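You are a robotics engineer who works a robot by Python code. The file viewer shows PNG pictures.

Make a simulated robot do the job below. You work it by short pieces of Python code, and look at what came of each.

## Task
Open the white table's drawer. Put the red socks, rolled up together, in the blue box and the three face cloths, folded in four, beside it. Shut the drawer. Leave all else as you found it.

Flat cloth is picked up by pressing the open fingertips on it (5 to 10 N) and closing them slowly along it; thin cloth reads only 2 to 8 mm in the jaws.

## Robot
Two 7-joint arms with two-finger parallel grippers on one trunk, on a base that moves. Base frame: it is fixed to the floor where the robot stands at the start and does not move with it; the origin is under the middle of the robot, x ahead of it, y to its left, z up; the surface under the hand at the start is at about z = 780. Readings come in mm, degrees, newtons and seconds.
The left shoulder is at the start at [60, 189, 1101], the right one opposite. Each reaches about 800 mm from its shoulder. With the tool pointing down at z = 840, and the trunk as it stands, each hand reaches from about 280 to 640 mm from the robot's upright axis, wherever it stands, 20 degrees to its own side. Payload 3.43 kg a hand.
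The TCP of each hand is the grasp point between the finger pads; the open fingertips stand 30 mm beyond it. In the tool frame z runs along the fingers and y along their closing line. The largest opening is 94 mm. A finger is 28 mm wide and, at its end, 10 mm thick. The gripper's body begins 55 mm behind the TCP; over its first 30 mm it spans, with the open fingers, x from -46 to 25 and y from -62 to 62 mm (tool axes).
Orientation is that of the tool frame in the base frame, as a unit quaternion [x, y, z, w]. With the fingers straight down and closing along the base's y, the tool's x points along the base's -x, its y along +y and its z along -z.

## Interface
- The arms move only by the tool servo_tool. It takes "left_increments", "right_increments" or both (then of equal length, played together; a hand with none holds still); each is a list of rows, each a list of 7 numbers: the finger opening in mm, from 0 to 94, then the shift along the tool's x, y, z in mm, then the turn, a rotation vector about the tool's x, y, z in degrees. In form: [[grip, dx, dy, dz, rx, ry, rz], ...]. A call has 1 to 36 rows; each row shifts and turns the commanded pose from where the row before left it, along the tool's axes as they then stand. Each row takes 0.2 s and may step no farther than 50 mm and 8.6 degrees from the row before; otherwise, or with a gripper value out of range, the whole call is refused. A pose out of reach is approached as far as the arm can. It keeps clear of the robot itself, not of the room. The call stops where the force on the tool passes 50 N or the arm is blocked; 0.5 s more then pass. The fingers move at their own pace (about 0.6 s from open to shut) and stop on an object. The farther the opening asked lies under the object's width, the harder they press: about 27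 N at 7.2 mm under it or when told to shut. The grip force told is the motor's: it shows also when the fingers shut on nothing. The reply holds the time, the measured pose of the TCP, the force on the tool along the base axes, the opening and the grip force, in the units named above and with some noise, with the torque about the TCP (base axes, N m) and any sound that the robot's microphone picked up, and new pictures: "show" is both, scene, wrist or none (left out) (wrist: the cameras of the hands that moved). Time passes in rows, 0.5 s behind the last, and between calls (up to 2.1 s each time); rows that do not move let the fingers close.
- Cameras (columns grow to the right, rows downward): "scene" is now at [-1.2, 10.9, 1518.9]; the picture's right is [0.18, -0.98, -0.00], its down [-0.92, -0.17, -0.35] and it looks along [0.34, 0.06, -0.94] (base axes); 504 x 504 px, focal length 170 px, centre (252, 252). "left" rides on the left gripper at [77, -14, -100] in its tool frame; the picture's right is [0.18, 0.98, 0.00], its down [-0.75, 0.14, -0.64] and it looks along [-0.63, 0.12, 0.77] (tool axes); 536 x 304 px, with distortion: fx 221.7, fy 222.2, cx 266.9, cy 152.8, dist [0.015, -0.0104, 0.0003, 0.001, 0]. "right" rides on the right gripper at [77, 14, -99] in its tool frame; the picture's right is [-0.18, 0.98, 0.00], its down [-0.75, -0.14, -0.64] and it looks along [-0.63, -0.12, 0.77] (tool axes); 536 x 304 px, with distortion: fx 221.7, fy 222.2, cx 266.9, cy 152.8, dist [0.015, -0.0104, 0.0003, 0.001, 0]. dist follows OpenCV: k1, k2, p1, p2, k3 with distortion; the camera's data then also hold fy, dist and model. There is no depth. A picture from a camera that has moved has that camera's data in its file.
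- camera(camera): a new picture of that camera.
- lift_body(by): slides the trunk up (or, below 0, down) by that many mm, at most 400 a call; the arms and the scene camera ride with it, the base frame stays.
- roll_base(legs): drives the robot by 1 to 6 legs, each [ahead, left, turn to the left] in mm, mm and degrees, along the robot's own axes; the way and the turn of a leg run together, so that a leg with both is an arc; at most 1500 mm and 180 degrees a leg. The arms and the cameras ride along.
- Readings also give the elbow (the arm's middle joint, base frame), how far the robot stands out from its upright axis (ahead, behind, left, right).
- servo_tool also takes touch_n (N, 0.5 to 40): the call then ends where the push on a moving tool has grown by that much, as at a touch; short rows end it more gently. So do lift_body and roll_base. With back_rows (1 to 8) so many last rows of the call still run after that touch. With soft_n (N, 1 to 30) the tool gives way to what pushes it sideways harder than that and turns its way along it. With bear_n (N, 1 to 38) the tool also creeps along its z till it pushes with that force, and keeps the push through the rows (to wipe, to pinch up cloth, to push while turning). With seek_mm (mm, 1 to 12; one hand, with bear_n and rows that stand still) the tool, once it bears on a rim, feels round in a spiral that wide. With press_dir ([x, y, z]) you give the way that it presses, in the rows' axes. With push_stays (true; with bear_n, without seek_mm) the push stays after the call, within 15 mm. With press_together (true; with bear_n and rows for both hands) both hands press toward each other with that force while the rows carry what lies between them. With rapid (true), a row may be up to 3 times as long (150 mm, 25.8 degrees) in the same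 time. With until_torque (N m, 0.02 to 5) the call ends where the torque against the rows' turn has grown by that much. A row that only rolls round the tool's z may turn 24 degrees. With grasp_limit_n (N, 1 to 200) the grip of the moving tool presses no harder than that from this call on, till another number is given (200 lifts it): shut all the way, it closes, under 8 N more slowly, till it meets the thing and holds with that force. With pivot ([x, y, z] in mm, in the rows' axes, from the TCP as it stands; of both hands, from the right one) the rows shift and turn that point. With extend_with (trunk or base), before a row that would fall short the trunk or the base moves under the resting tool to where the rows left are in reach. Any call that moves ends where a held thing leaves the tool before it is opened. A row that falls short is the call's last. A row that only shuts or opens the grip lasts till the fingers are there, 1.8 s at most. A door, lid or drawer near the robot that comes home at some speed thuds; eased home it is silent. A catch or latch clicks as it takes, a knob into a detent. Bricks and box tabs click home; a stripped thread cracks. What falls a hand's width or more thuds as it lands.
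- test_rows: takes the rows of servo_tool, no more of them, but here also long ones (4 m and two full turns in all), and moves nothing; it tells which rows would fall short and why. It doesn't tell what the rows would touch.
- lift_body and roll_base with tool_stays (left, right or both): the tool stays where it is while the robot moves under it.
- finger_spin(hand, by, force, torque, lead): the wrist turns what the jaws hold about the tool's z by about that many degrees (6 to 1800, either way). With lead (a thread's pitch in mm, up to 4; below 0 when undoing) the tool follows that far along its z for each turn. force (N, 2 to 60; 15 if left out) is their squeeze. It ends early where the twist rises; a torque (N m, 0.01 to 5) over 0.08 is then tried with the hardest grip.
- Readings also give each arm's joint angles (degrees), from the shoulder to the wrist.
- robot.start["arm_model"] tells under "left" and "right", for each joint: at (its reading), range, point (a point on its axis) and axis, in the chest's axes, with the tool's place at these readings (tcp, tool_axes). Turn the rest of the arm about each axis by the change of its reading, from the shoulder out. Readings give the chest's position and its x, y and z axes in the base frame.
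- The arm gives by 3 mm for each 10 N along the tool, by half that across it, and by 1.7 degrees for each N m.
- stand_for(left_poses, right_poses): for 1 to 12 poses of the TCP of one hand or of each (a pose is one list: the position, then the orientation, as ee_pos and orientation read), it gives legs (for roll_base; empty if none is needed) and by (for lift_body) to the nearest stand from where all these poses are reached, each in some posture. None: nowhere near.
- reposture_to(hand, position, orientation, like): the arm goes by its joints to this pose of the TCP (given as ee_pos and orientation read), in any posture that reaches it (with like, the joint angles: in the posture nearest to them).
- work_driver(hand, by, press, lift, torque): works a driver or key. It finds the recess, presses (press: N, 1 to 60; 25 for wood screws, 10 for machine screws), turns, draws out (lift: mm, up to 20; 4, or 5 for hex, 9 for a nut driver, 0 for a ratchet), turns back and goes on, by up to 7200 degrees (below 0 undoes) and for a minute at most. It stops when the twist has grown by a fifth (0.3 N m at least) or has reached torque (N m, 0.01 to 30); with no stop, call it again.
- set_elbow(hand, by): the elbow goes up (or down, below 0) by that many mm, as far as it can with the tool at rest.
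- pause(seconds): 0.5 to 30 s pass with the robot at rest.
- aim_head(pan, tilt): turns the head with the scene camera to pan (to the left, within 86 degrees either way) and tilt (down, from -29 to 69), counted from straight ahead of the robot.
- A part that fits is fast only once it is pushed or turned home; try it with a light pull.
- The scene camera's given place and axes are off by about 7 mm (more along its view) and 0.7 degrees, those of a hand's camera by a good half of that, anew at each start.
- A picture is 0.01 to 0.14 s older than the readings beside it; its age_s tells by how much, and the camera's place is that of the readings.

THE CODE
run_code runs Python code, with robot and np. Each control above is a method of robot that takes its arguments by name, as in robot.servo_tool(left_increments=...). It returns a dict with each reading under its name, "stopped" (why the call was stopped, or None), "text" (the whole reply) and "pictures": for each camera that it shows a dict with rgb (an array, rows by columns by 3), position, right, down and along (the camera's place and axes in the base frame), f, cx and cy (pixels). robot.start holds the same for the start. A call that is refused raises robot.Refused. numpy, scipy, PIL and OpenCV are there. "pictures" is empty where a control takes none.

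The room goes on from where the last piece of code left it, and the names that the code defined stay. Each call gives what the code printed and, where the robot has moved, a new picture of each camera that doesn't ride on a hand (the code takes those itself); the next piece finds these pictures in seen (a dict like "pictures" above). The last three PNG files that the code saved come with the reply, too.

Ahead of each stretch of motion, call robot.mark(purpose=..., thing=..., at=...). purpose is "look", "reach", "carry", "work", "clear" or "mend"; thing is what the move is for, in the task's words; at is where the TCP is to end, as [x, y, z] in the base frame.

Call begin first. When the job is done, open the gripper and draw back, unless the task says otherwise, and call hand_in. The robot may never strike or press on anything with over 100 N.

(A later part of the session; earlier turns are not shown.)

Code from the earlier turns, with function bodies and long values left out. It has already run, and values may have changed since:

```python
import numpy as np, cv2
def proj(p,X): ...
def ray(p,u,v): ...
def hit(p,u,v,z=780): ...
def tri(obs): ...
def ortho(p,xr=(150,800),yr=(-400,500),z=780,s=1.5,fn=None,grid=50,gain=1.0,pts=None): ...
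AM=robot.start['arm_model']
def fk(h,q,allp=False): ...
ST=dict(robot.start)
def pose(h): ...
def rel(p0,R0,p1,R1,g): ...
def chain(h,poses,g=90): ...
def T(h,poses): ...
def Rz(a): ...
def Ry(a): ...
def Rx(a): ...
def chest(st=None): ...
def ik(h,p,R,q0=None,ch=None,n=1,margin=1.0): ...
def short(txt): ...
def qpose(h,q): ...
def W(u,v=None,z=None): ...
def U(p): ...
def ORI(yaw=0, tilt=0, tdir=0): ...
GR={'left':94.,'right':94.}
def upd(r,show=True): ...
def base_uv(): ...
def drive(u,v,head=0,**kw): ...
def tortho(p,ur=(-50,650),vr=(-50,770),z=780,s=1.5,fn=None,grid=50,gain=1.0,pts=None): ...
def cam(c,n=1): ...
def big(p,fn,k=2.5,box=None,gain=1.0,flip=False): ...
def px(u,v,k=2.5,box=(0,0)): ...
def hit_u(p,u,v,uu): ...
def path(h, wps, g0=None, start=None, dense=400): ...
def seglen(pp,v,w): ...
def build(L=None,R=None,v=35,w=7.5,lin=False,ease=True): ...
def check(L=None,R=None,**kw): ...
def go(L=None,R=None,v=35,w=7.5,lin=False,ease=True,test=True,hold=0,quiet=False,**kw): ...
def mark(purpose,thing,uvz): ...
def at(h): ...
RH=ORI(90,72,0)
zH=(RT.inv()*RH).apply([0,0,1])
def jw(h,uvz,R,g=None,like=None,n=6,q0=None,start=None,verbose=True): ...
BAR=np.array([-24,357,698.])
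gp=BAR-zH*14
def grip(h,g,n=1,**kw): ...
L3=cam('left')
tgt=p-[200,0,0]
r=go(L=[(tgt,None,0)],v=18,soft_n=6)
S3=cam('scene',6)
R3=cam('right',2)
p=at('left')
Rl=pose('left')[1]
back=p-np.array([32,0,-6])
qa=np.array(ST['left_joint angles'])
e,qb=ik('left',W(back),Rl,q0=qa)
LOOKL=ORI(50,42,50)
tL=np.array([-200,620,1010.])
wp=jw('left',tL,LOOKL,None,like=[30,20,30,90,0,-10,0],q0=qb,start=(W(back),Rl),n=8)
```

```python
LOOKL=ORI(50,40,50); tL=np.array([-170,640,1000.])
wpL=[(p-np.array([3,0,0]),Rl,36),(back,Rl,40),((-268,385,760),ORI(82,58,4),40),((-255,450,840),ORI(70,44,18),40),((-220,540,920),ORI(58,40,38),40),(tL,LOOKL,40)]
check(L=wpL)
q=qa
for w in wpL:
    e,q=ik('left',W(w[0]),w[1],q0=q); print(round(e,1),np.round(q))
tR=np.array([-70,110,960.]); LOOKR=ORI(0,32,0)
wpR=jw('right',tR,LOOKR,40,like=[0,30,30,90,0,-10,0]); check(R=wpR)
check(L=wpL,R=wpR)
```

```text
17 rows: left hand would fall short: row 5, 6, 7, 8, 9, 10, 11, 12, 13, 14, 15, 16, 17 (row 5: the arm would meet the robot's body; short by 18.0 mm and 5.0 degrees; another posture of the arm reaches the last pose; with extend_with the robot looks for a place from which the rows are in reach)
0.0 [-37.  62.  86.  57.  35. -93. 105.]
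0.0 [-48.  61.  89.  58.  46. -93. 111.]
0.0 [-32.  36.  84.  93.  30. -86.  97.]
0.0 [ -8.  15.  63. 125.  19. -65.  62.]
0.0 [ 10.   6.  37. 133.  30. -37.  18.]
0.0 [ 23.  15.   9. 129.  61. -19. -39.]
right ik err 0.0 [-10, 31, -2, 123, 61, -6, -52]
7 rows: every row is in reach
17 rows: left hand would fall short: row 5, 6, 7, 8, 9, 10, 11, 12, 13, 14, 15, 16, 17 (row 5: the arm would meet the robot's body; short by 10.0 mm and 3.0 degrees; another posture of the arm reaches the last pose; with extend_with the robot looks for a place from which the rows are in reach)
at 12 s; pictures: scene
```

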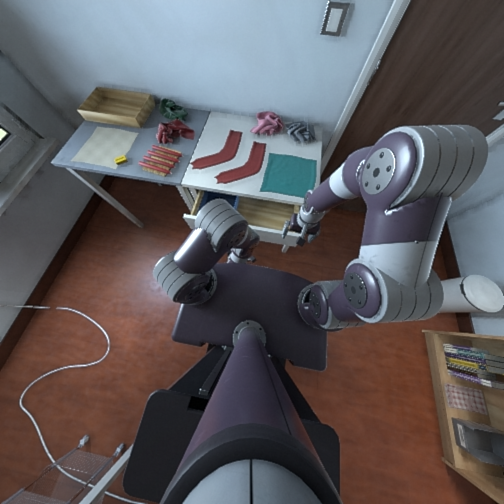

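```python
def shoulder(h):
    cp,cR=chest(); return U(cp+cR@np.array(AM[h]['point'][1]))
def radial(h,uvz):
    s=shoulder(h); return np.degrees(np.arctan2(uvz[1]-s[1],uvz[0]-s[0]))
sL=shoulder('left'); print(sL,shoulder('right'))
tL=np.array([sL[0]+560*np.cos(np.radians(46)),sL[1]+560*np.sin(np.radians(46)),1000]); LOOKL=ORI(48,38,46)
wpL=[(p-np.array([3,0,0]),Rl,36),(back,Rl,40),((-262,400,735),ORI(82,45,-4),40),((-240,470,815),ORI(70,30,10),40),((-180,620,910),ORI(58,32,30),40),(tL,LOOKL,40)]
check(L=wpL)
q=qa
for w in wpL:
    e,q=ik('left',W(w[0]),w[1],q0=q); print(round(e,1),np.round(q))
tR=np.array([-60,90,960.]); LOOKR=ORI(8,30,radial('right',tR))
wpR=[((-170,100,930),ORI(3,10,radial('right',(-170,100))),70),(tR,LOOKR,40)]; check(R=wpR)
check(L=wpL,R=wpR)
```

```text
[-521.87684756  423.1303087  1096.80278   ] [-520.38774608   45.52141641 1096.81606   ]
22 rows: left hand would fall short: row 7, 8, 9, 10, 11, 12, 13, 14, 15 (row 7: the arm would meet the robot's body; short by 23.0 mm and 7.0 degrees; another posture of the arm reaches the last pose; with extend_with the robot looks for a place from which the rows are in reach)
0.0 [-37.  62.  86.  57.  35. -93. 105.]
0.0 [-48.  61.  89.  58.  46. -93. 111.]
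0.0 [ -7.  33.  81.  95.   2. -74.  87.]
0.0 [  9.  13.  60. 117.   1. -40.  60.]
0.0 [ 30.   7.  43. 110.   0. -13.  28.]
0.0 [46. 24. 26. 82.  0. 10.  2.]
7 rows: every row is in reach
22 rows: left hand would fall short: row 7, 8, 9, 10, 11, 12, 13, 14, 15, 16 (row 7: the arm would meet the robot's body; short by 23.0 mm and 7.0 degrees; another posture of the arm reaches the last pose; with extend_with the robot looks for a place from which the rows are in reach)
at 12 s; pictures: scene
```

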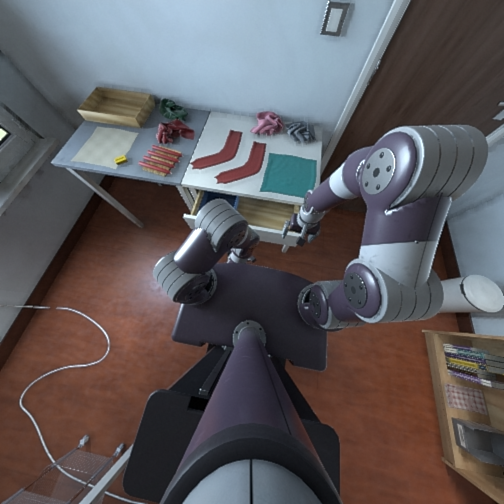

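```python
back=p-np.array([28,0,-4])
for mid in ([((-262,400,700),ORI(84,48,-4),36),((-258,440,735),ORI(76,26,4),36),((-235,500,815),ORI(68,18,14),40)],
            [((-260,420,705),ORI(84,45,0),36),((-256,470,750),ORI(76,26,10),36),((-230,530,820),ORI(68,20,20),40)]):
    wpL=[(p-np.array([3,0,0]),Rl,34),(back,Rl,36)]+mid+[((-180,640,910),ORI(58,28,32),40),(tL,LOOKL,40)]
    ok=check(L=wpL,R=wpR)
    if ok: break
rows,ps=build(L=wpL,R=wpR)
for (q,Rr),row in zip(ps['left'],rows['left_increments']):
    g=row[0]/2+10
    print(np.round(U(q)),'tips',np.round(U(q+Rr.apply([0,g,30]))),np.round(U(q+Rr.apply([0,-g,30]))),'body',np.round(U(q+Rr.apply([0,62,-55]))),np.round(U(q+Rr.apply([0,-62,-55]))))
```

```text
24 rows: left hand would fall short: row 23 (row 23: joint 5 at its end (1 is at the shoulder); short by 26.0 mm and 2.0 degrees; another posture of the arm reaches the last pose; with extend_with the robot looks for a place from which the rows are in reach)
23 rows: left hand would fall short: row 22 (row 22: joint 5 at its end (1 is at the shoulder); short by 25.0 mm and 2.0 degrees; another posture of the arm reaches the last pose; with extend_with the robot looks for a place from which the rows are in reach)
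[-233.  357.  698.] tips [-210.  357.  672.] [-199.  357.  708.] body [-303.  356.  655.] [-268.  357.  774.]
[-252.  357.  701.] tips [-231.  357.  666.] [-215.  357.  719.] body [-322.  356.  657.] [-287.  357.  776.]
[-260.  361.  703.] tips [-243.  361.  666.] [-222.  360.  718.] body [-334.  361.  666.] [-288.  360.  781.]
[-260.  376.  704.] tips [-247.  377.  665.] [-220.  375.  714.] body [-338.  379.  676.] [-278.  373.  785.]
[-260.  397.  704.] tips [-252.  399.  664.] [-219.  395.  709.] body [-341.  401.  687.] [-268.  392.  786.]
[-260.  417.  705.] tips [-258.  420.  664.] [-219.  414.  704.] body [-342.  423.  698.] [-257.  411.  787.]
[-260.  433.  711.] tips [-262.  438.  670.] [-219.  430.  705.] body [-342.  442.  714.] [-247.  423.  792.]
[-258.  450.  727.] tips [-265.  457.  687.] [-219.  445.  717.] body [-339.  460.  741.] [-237.  435.  806.]
[-256.  467.  747.] tips [-267.  477.  709.] [-218.  463.  732.] body [-335.  479.  771.] [-227.  448.  822.]
[-251.  487.  770.] tips [-264.  499.  732.] [-214.  481.  753.] body [-328.  501.  798.] [-218.  464.  842.]
[-240.  510.  797.] tips [-255.  523.  760.] [-203.  502.  778.] body [-315.  526.  830.] [-205.  482.  867.]
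[-229.  533.  823.] tips [-246.  548.  787.] [-193.  524.  802.] body [-301.  551.  859.] [-192.  502.  890.]
[-217.  557.  845.] tips [-233.  574.  810.] [-181.  548.  825.] body [-290.  575.  881.] [-182.  521.  912.]
[-205.  581.  867.] tips [-220.  601.  832.] [-169.  573.  847.] body [-277.  601.  903.] [-172.  542.  932.]
[-193.  607.  887.] tips [-207.  629.  854.] [-157.  598.  867.] body [-265.  627.  923.] [-162.  564.  951.]
[-182.  634.  906.] tips [-195.  658.  873.] [-146.  625.  886.] body [-254.  655.  942.] [-154.  587.  968.]
[-173.  662.  924.] tips [-185.  688.  892.] [-137.  653.  903.] body [-244.  683.  960.] [-145.  611.  983.]
[-164.  691.  940.] tips [-175.  718.  910.] [-128.  682.  919.] body [-235.  711.  978.] [-137.  637.  997.]
[-156.  721.  956.] tips [-167.  749.  927.] [-120.  712.  934.] body [-226.  740.  995.] [-130.  664. 1010.]
[-148.  751.  971.] tips [-158.  782.  943.] [-112.  744.  948.] body [-218.  770. 1010.] [-123.  691. 1022.]
[-141.  783.  984.] tips [-151.  815.  958.] [-106.  776.  962.] body [-211.  802. 1025.] [-117.  720. 1033.]
[-135.  811.  995.] tips [-145.  844.  970.] [-100.  804.  972.] body [-205.  829. 1036.] [-113.  746. 1041.]
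[-133.  826. 1000.] tips [-142.  859.  976.] [-98. 819. 977.] body [-202.  843. 1042.] [-111.  760. 1045.]
at 12 s; pictures: scene
```

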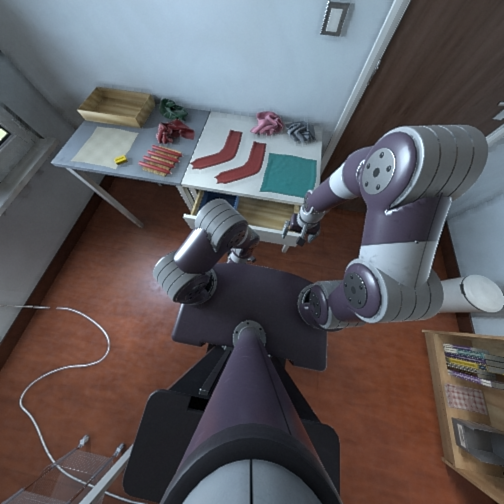

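```python
back=p-np.array([34,0,-5])
tL=np.array([sL[0]+520*np.cos(np.radians(46)),sL[1]+520*np.sin(np.radians(46)),990]); LOOKL=ORI(48,42,46)
for uu in (-274,-270,-266):
    mid=[((uu,425,703),ORI(84,45,2),20),((uu+6,475,750),ORI(76,27,12),20),((-238,535,820),ORI(68,24,22),20)]
    wpL=[(p-np.array([3,0,0]),Rl,32),(back,Rl,32)]+mid+[((-196,650,905),ORI(58,32,35),20),(tL,LOOKL,20)]
    ok=check(L=wpL,R=wpR)
    if ok: break
rows,ps=build(L=wpL,R=wpR)
for (q,Rr),row in list(zip(ps['left'],rows['left_increments']))[:13]:
    g=row[0]/2+10
    print(np.round(U(q)),'tips',np.round(U(q+Rr.apply([0,g,30]))),np.round(U(q+Rr.apply([0,-g,30]))),np.round(U(q+Rr.apply([0,-g+10,30]))),'body',np.round(U(q+Rr.apply([0,-62,-55]))))
```

```text
22 rows: every row is in reach
[-233.  357.  698.] tips [-210.  357.  672.] [-199.  357.  708.] [-202.  357.  698.] body [-268.  357.  774.]
[-253.  357.  701.] tips [-231.  357.  668.] [-216.  357.  718.] [-219.  357.  708.] body [-288.  357.  776.]
[-268.  360.  703.] tips [-249.  360.  669.] [-231.  359.  716.] [-235.  360.  707.] body [-298.  358.  781.]
[-271.  374.  703.] tips [-256.  376.  668.] [-234.  374.  710.] [-239.  374.  701.] body [-291.  371.  784.]
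[-273.  396.  703.] tips [-261.  398.  668.] [-236.  395.  704.] [-242.  396.  696.] body [-282.  391.  785.]
[-274.  418.  703.] tips [-266.  421.  668.] [-238.  417.  698.] [-245.  418.  690.] body [-273.  411.  786.]
[-274.  436.  707.] tips [-269.  440.  671.] [-239.  434.  697.] [-247.  436.  691.] body [-263.  425.  788.]
[-272.  453.  724.] tips [-271.  459.  688.] [-239.  451.  710.] [-247.  453.  705.] body [-252.  437.  803.]
[-269.  471.  746.] tips [-272.  479.  711.] [-237.  469.  728.] [-246.  471.  724.] body [-241.  451.  821.]
[-262.  491.  768.] tips [-267.  500.  734.] [-232.  488.  749.] [-241.  491.  745.] body [-231.  466.  841.]
[-250.  512.  795.] tips [-256.  523.  761.] [-221.  509.  774.] [-229.  512.  771.] body [-218.  483.  865.]
[-238.  535.  820.] tips [-244.  547.  787.] [-209.  532.  798.] [-218.  536.  795.] body [-205.  502.  888.]
[-228.  560.  841.] tips [-233.  574.  809.] [-199.  557.  820.] [-207.  561.  817.] body [-196.  522.  908.]
at 12 s; pictures: scene
```

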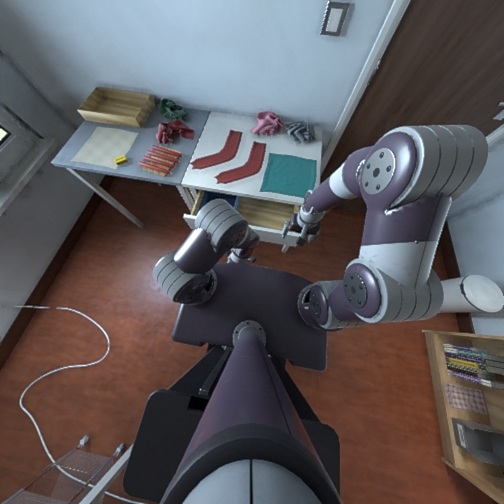

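```python
mark('clear',"white table's drawer handle",tL)
grip('left',32)
go(L=wpL[1:],R=wpR)
S4=cam('scene',6); big(S4,'s.png',6,(160,140,350,280),gain=1.2)
L4=cam('left',3);R4=cam('right',3); big(L4,'l.png',gain=1.2,flip=True); big(R4,'r.png',gain=1.3,flip=True)
```

```text
t 13.4 stopped: None
  left uvz [-231.   356.7  698.7] zdir [ 0.96  0.01 -0.29] open 32.0 gf 0.0 F [-1.4  1.  -0.2] q [-36, 62, 86, 57, 34, -93, 104]
  right uvz [-255.8  111.3  909.3] zdir [ 0. -0. -1.] open 93.8 gf 0.1 F [ 0.1 -0.1  0. ] q [-14, 4, 36, 118, 0, 21, 14]
   {"left joints allow a turn about the tool's z of": [280.0, -20.0]}
Traceback (most recent call last):
  File "code24", line 4, in <module>
    go(L=wpL[1:],R=wpR)
    ~~^^^^^^^^^^^^^^^^^
  File "code13", line 52, in go
    if 'fall short' in t: raise RuntimeError(t)
                          ^^^^^^^^^^^^^^^^^^^^^
RuntimeError: left hand would fall short: row 7, 8, 9, 10, 11, 12, 13, 14, 15, 16, 17, 18 (row 7: the arm would meet the robot's body; short by 9.0 mm and 3.0 degrees; another posture of the arm reaches the last pose; with extend_with the robot looks for a place from which the rows are in reach)
at 13 s; pictures: scene
```

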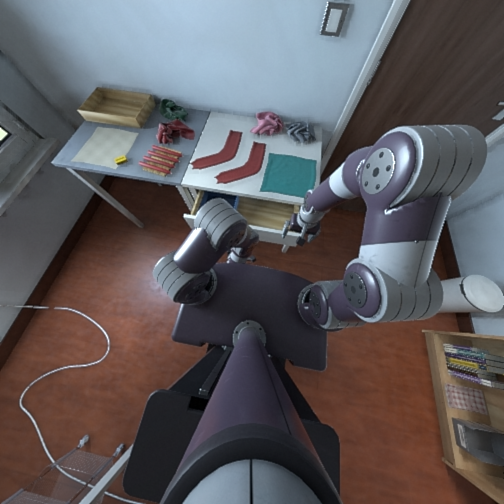

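```python
done=False
for uu,dz,tl in ((-273,0,42),(-272,-6,42),(-270,-8,40)):
    mid=[((uu,430,700+dz),ORI(84,tl,2),20),((uu+5,480,738+dz),ORI(76,24,12),20),((-238,545,812),ORI(68,22,22),20)]
    wpL=[(back,Rl,32)]+mid+[((-196,655,903),ORI(58,32,35),20),(tL,LOOKL,20)]
    if check(L=wpL,R=wpR):
        go(L=wpL,R=wpR); done=True; break
if done:
    S4=cam('scene',6); big(S4,'s.png',6,(160,140,350,280),gain=1.2)
    L4=cam('left',3);R4=cam('right',3); big(L4,'l.png',gain=1.2,flip=True); big(R4,'r.png',gain=1.3,flip=True)
```

```text
22 rows: every row is in reach
t 20.1 stopped: None
  left uvz [-163.3  795.1  992.5] zdir [ 0.47  0.48 -0.74] open 20.4 gf 0.1 F [-0.5  1.1  0. ] q [46, 32, -1, 114, -4, -8, 5]
  right uvz [-61.   90.3 960.7] zdir [ 0.5   0.04 -0.87] open 40.1 gf 0.0 F [-0.1 -0.2 -0.3] q [-5, 14, 31, 100, -2, 5, 0]
   {"left joints allow a turn about the tool's z of": [170.0, -170.0], "right joints allow a turn about the tool's z of": [250.0, -170.0]}
at 20 s; pictures: scene, s.png, l.png, r.png
```

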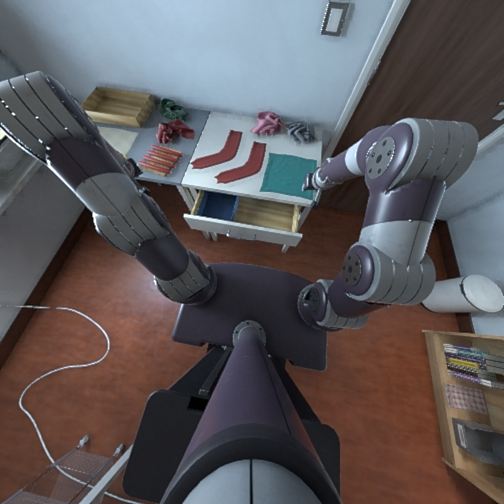

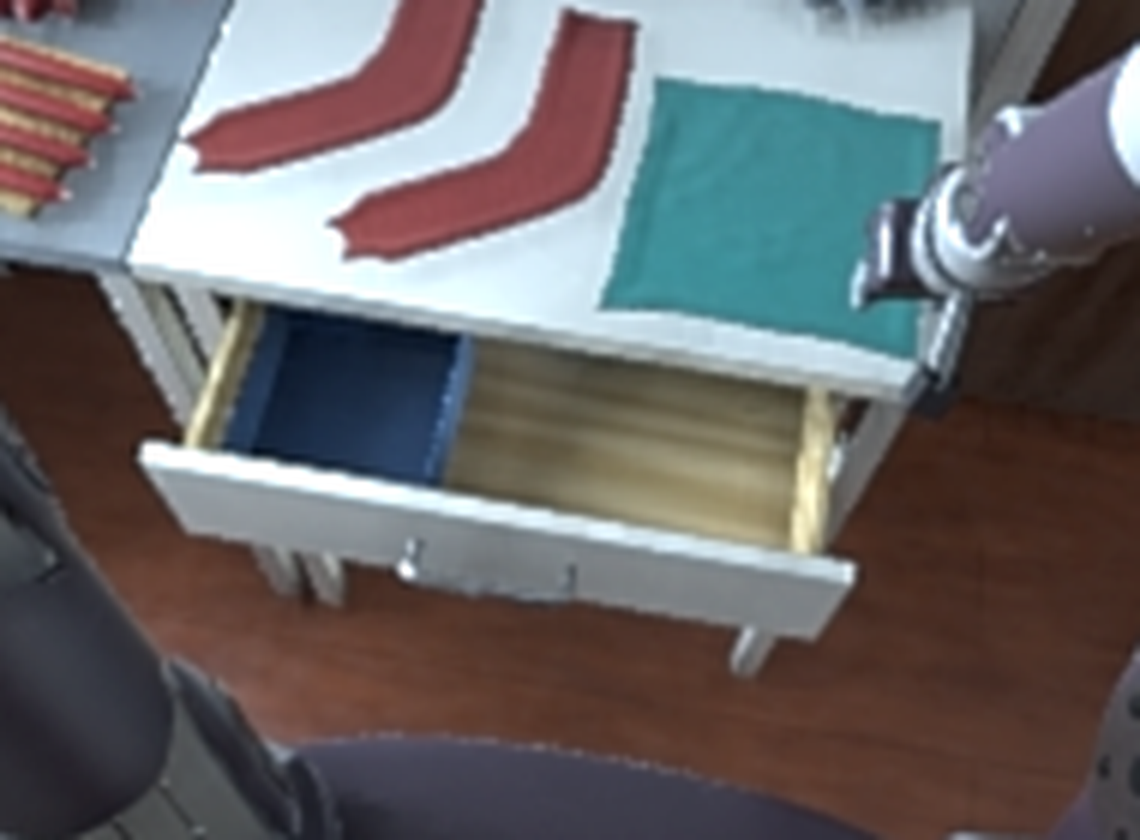

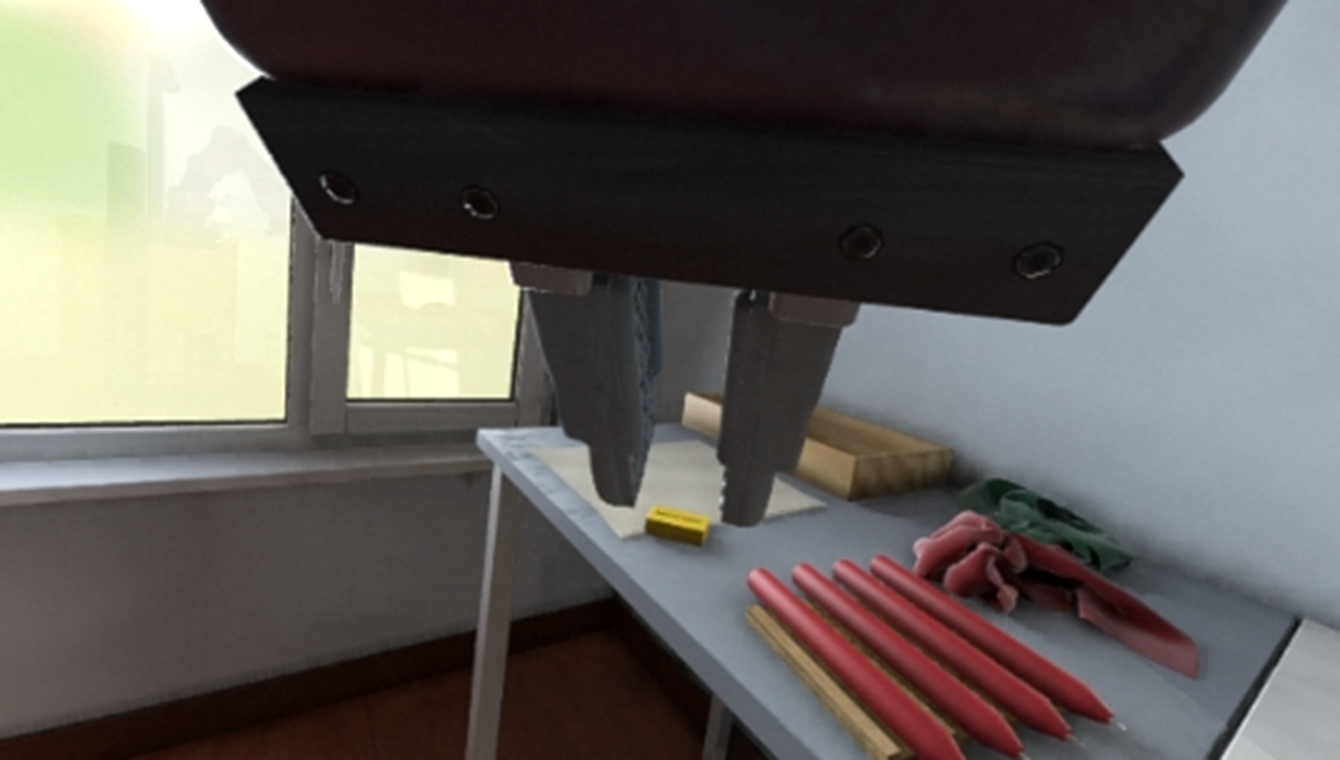

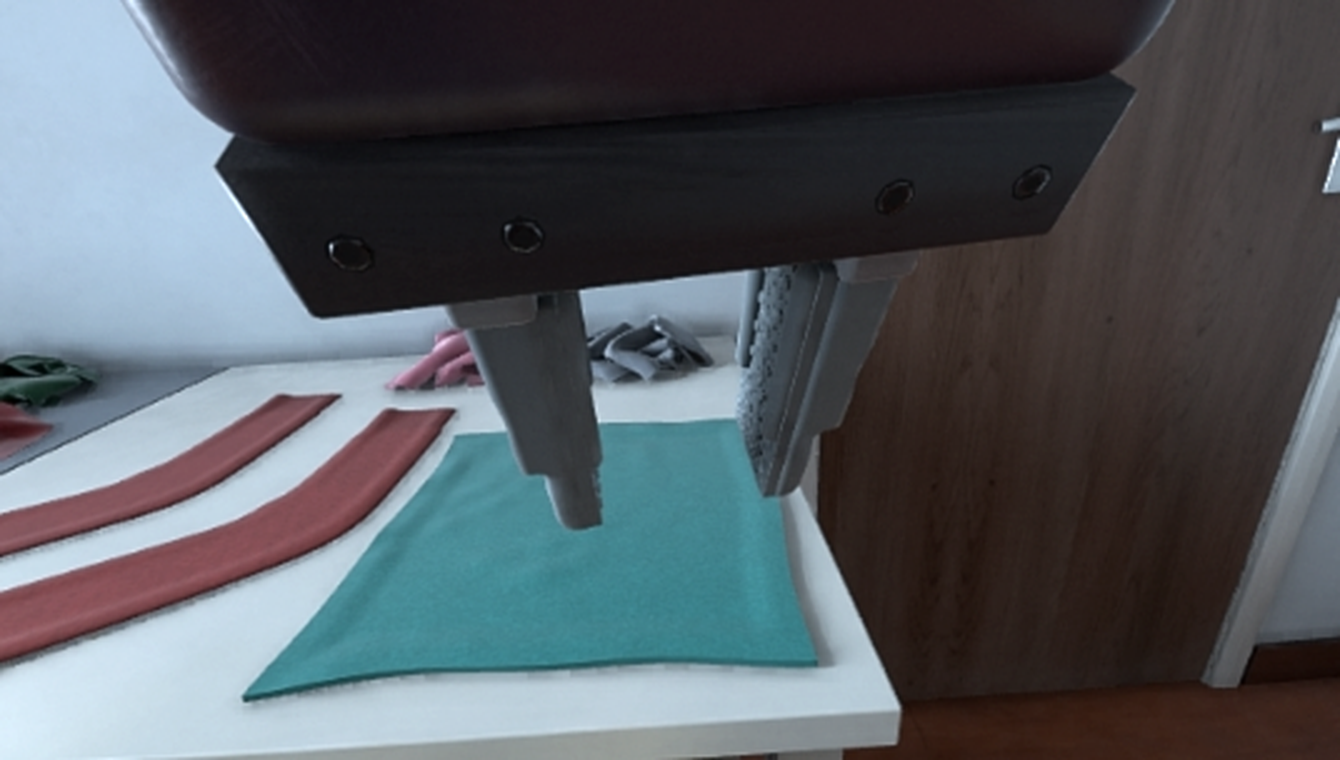

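```python
mark('reach',"teal face cloth",at('right')+[305,0,0])
r=drive(-279,233,0)
S5=cam('scene',6); L5=cam('left',4);R5=cam('right',4); big(L5,'l.png',gain=1.2,flip=True); big(R5,'r.png',gain=1.3,flip=True)
tortho(S5,fn='s.png',vr=(-50,1600),s=0.9,grid=100)
```

```text
t 22.3 stopped: None
  left uvz [147.6 794.3 993.2] zdir [ 0.48  0.48 -0.74] open 20.4 gf 0.1 F [-0.2  1.   0.2] q [46, 32, -1, 115, -4, -8, 5]
  right uvz [246.6  89.  962.4] zdir [ 0.5   0.04 -0.87] open 40.1 gf 0.0 F [-0.1  0.1 -0.2] q [-5, 14, 31, 100, -2, 5, -1]
base [-2.702e+02  2.378e+02 -1.000e-01] stands [550.0, 250.0, 600.0, 260.0] chest z 1095.4
at 22 s; pictures: scene, l.png, r.png, s.png
```

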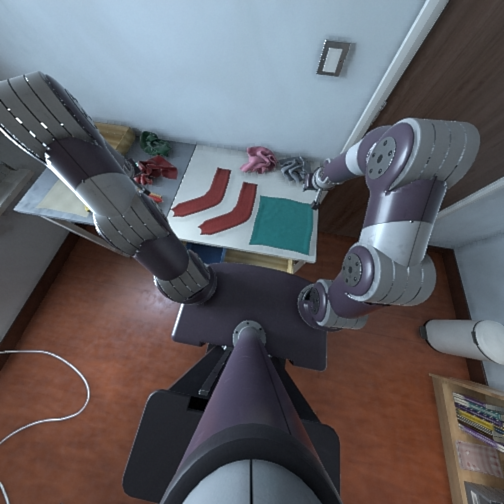

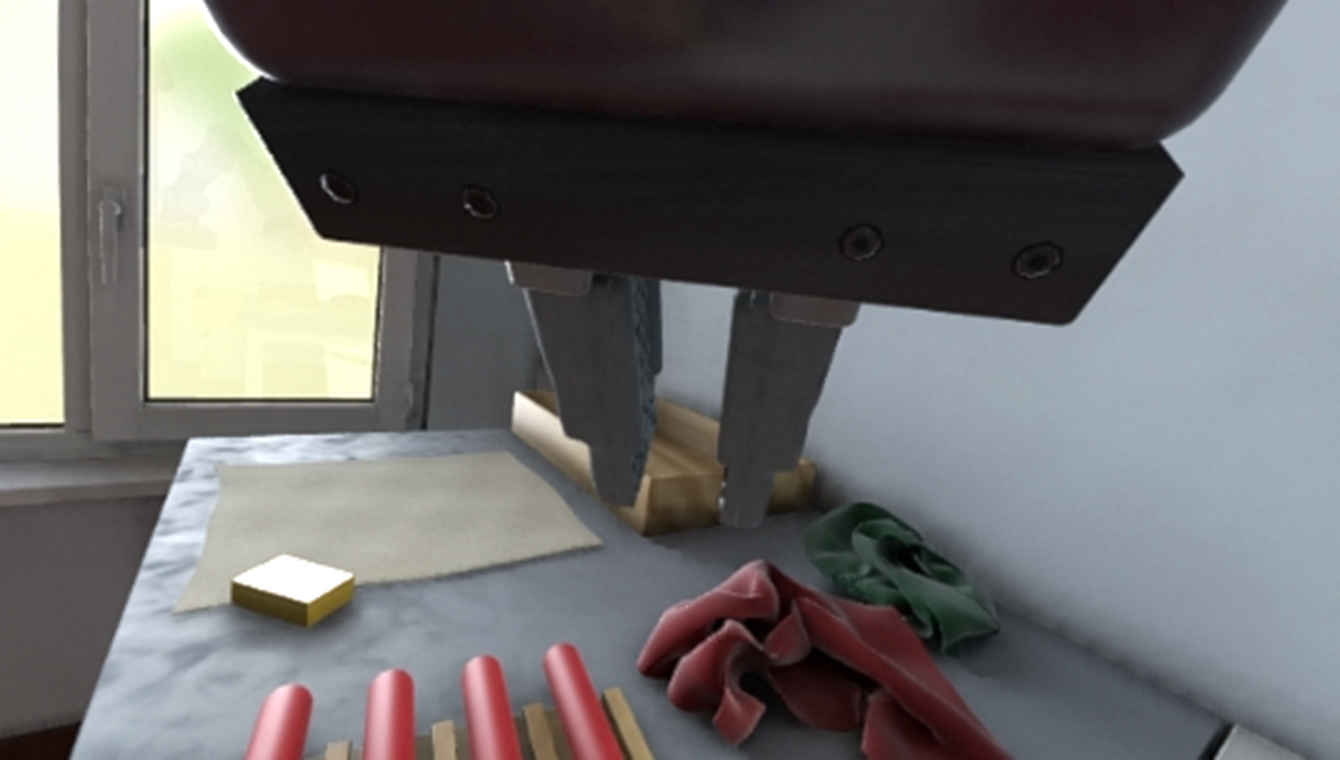

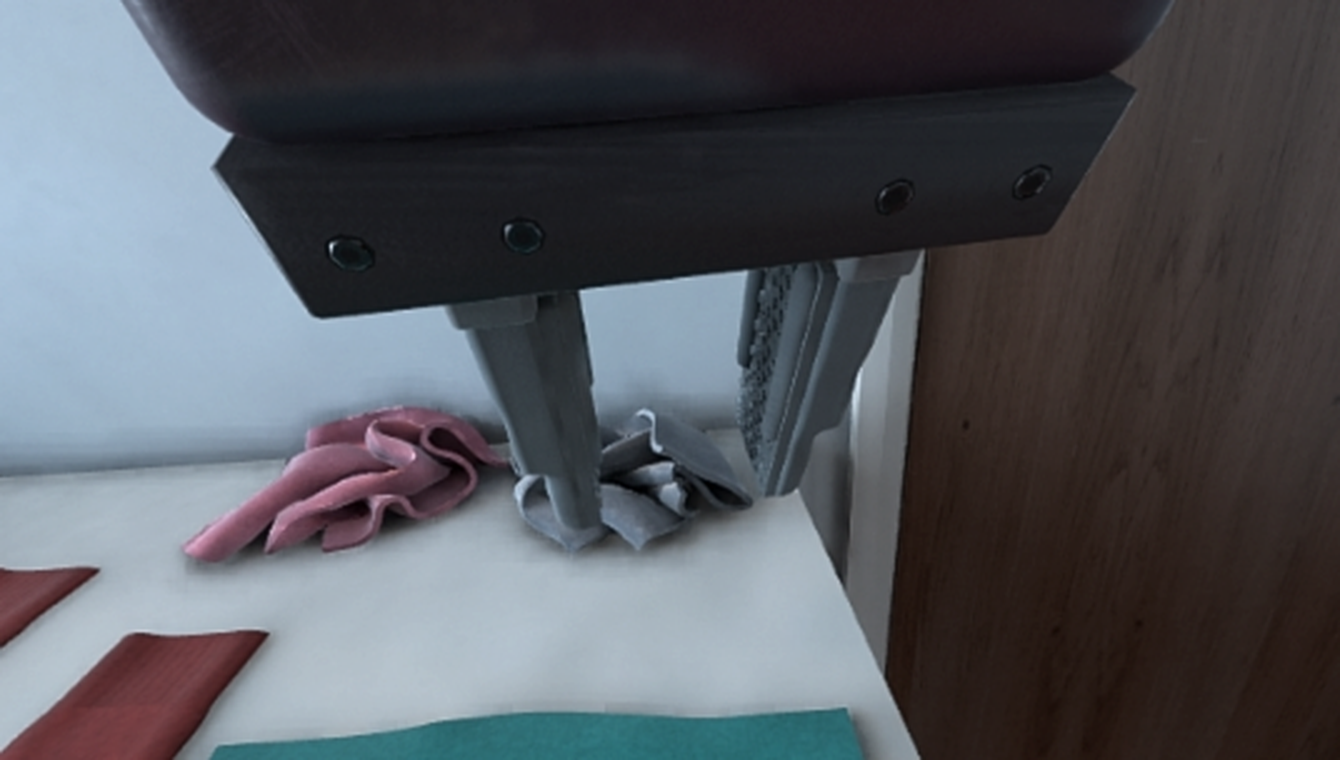

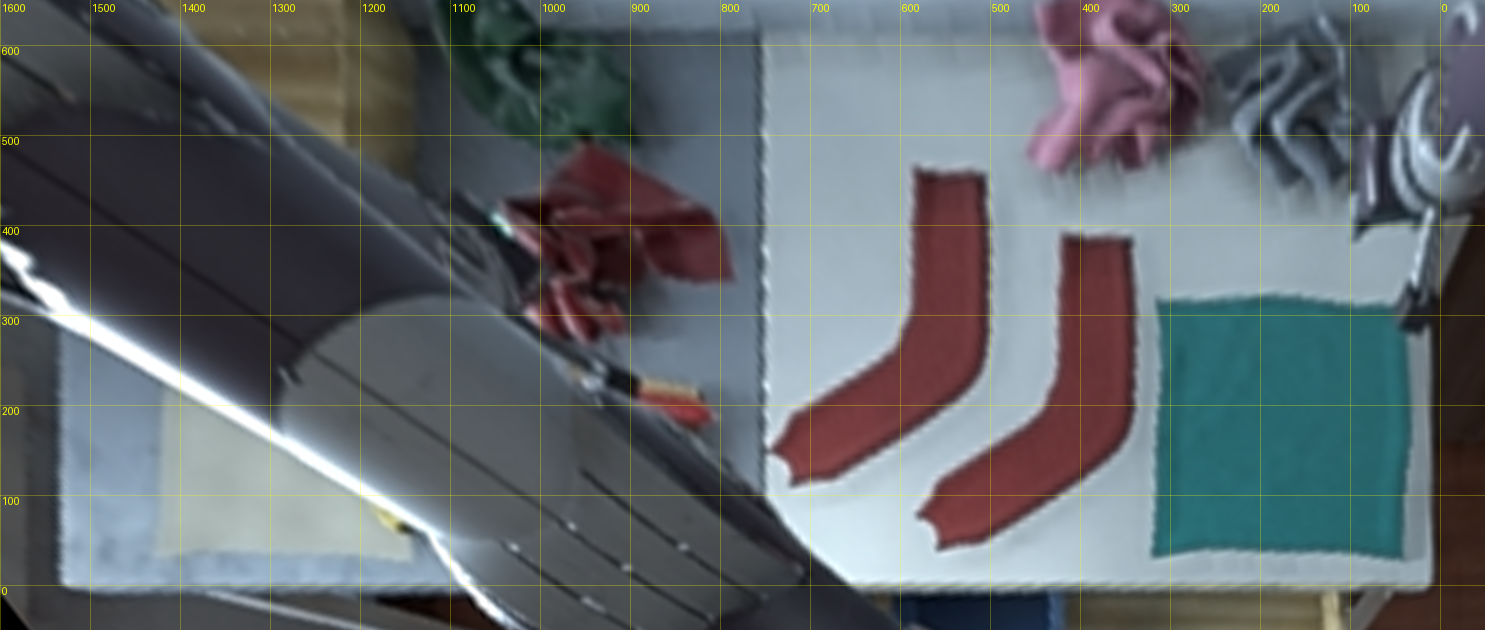

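```python
big(R5,'r.png',5.5,(215,55,480,160),gain=1.3,flip=True)
big(L5,'l.png',4,(110,0,480,130),gain=1.3,flip=True)
tortho(R5,fn='s.png',ur=(250,650),vr=(-20,620),s=2)
```

```text
at 22 s; pictures: r.png, l.png, s.png
```

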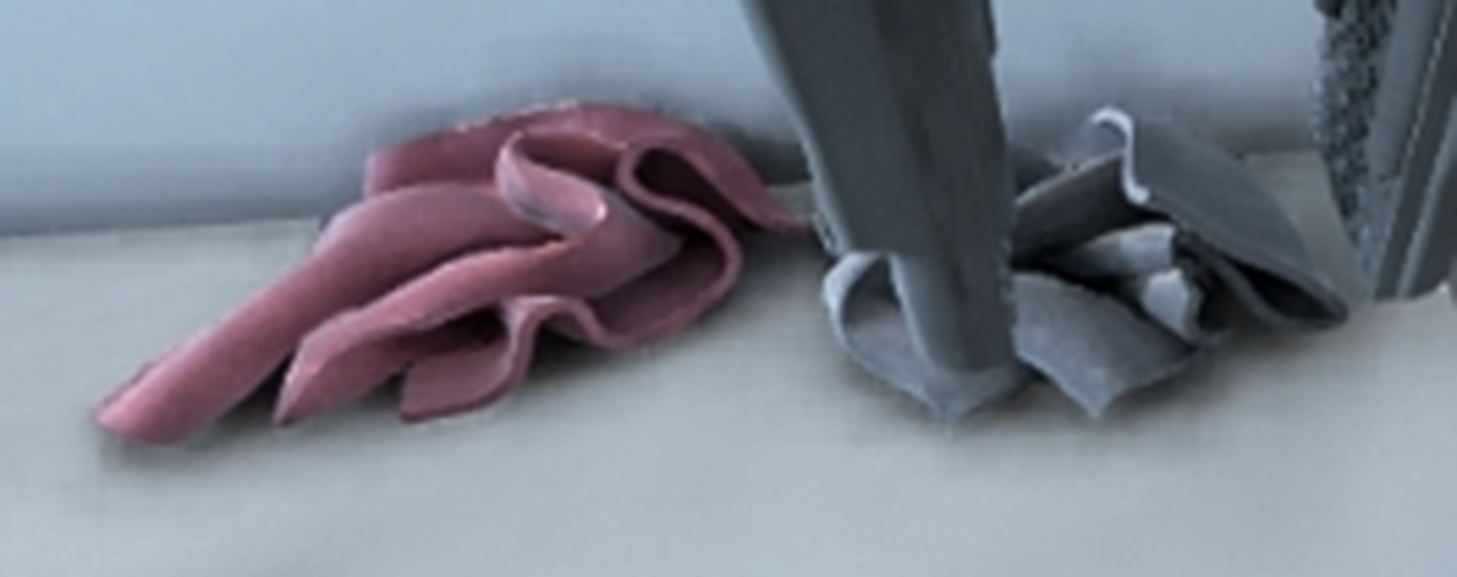

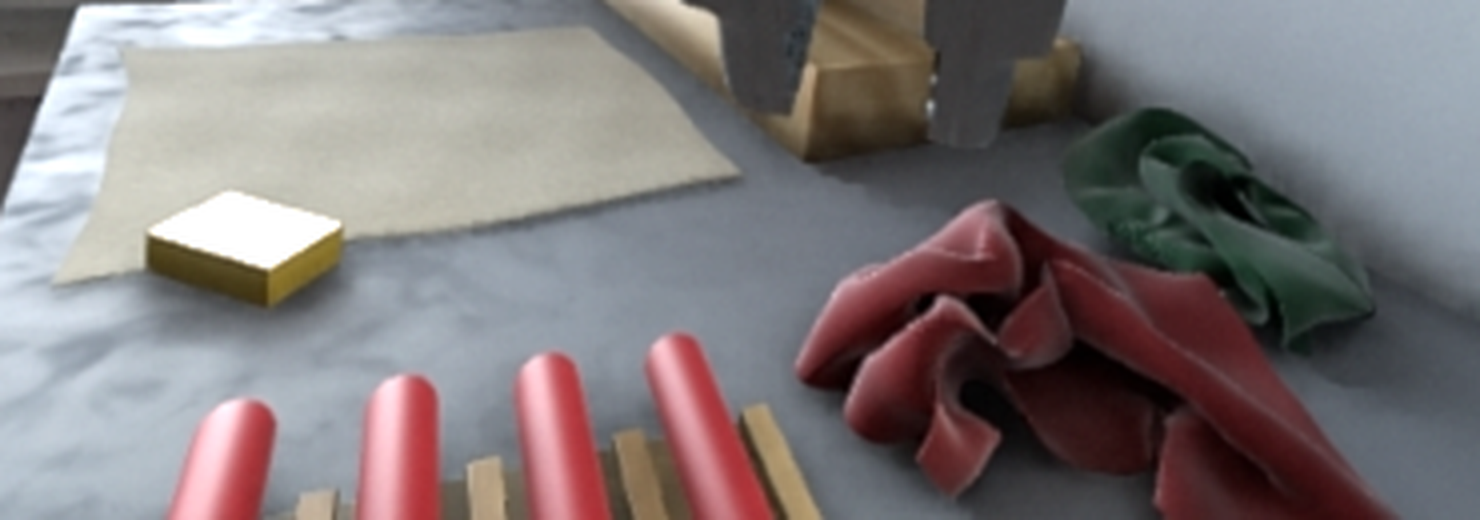

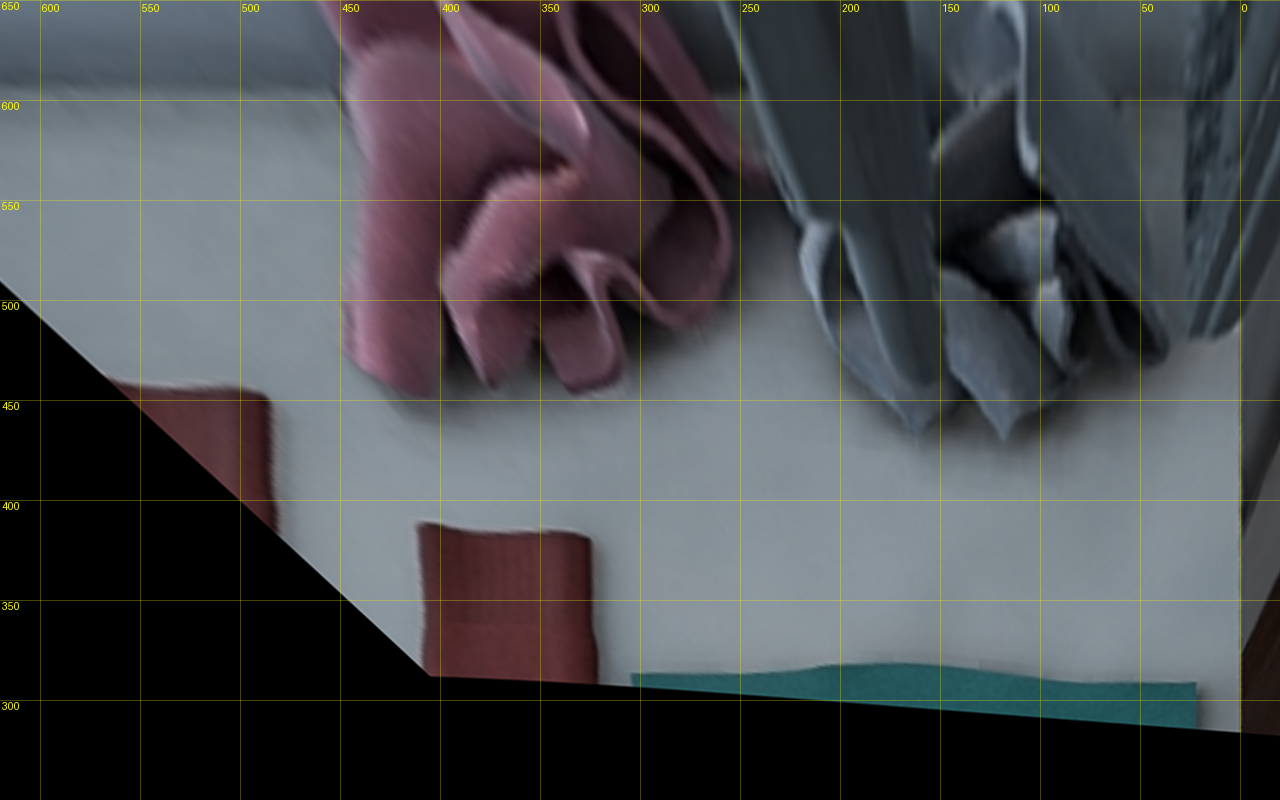

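```python
tortho(R4,fn='r.png',ur=(-20,480),vr=(-20,640),s=2,z=782)
tortho(S5,fn='s.png',ur=(-20,480),vr=(-20,780),s=1.8,z=782)
tortho(S4,fn='l.png',ur=(-20,480),vr=(-20,780),s=1.8,z=782)
```

```text
at 22 s; pictures: r.png, s.png, l.png
```

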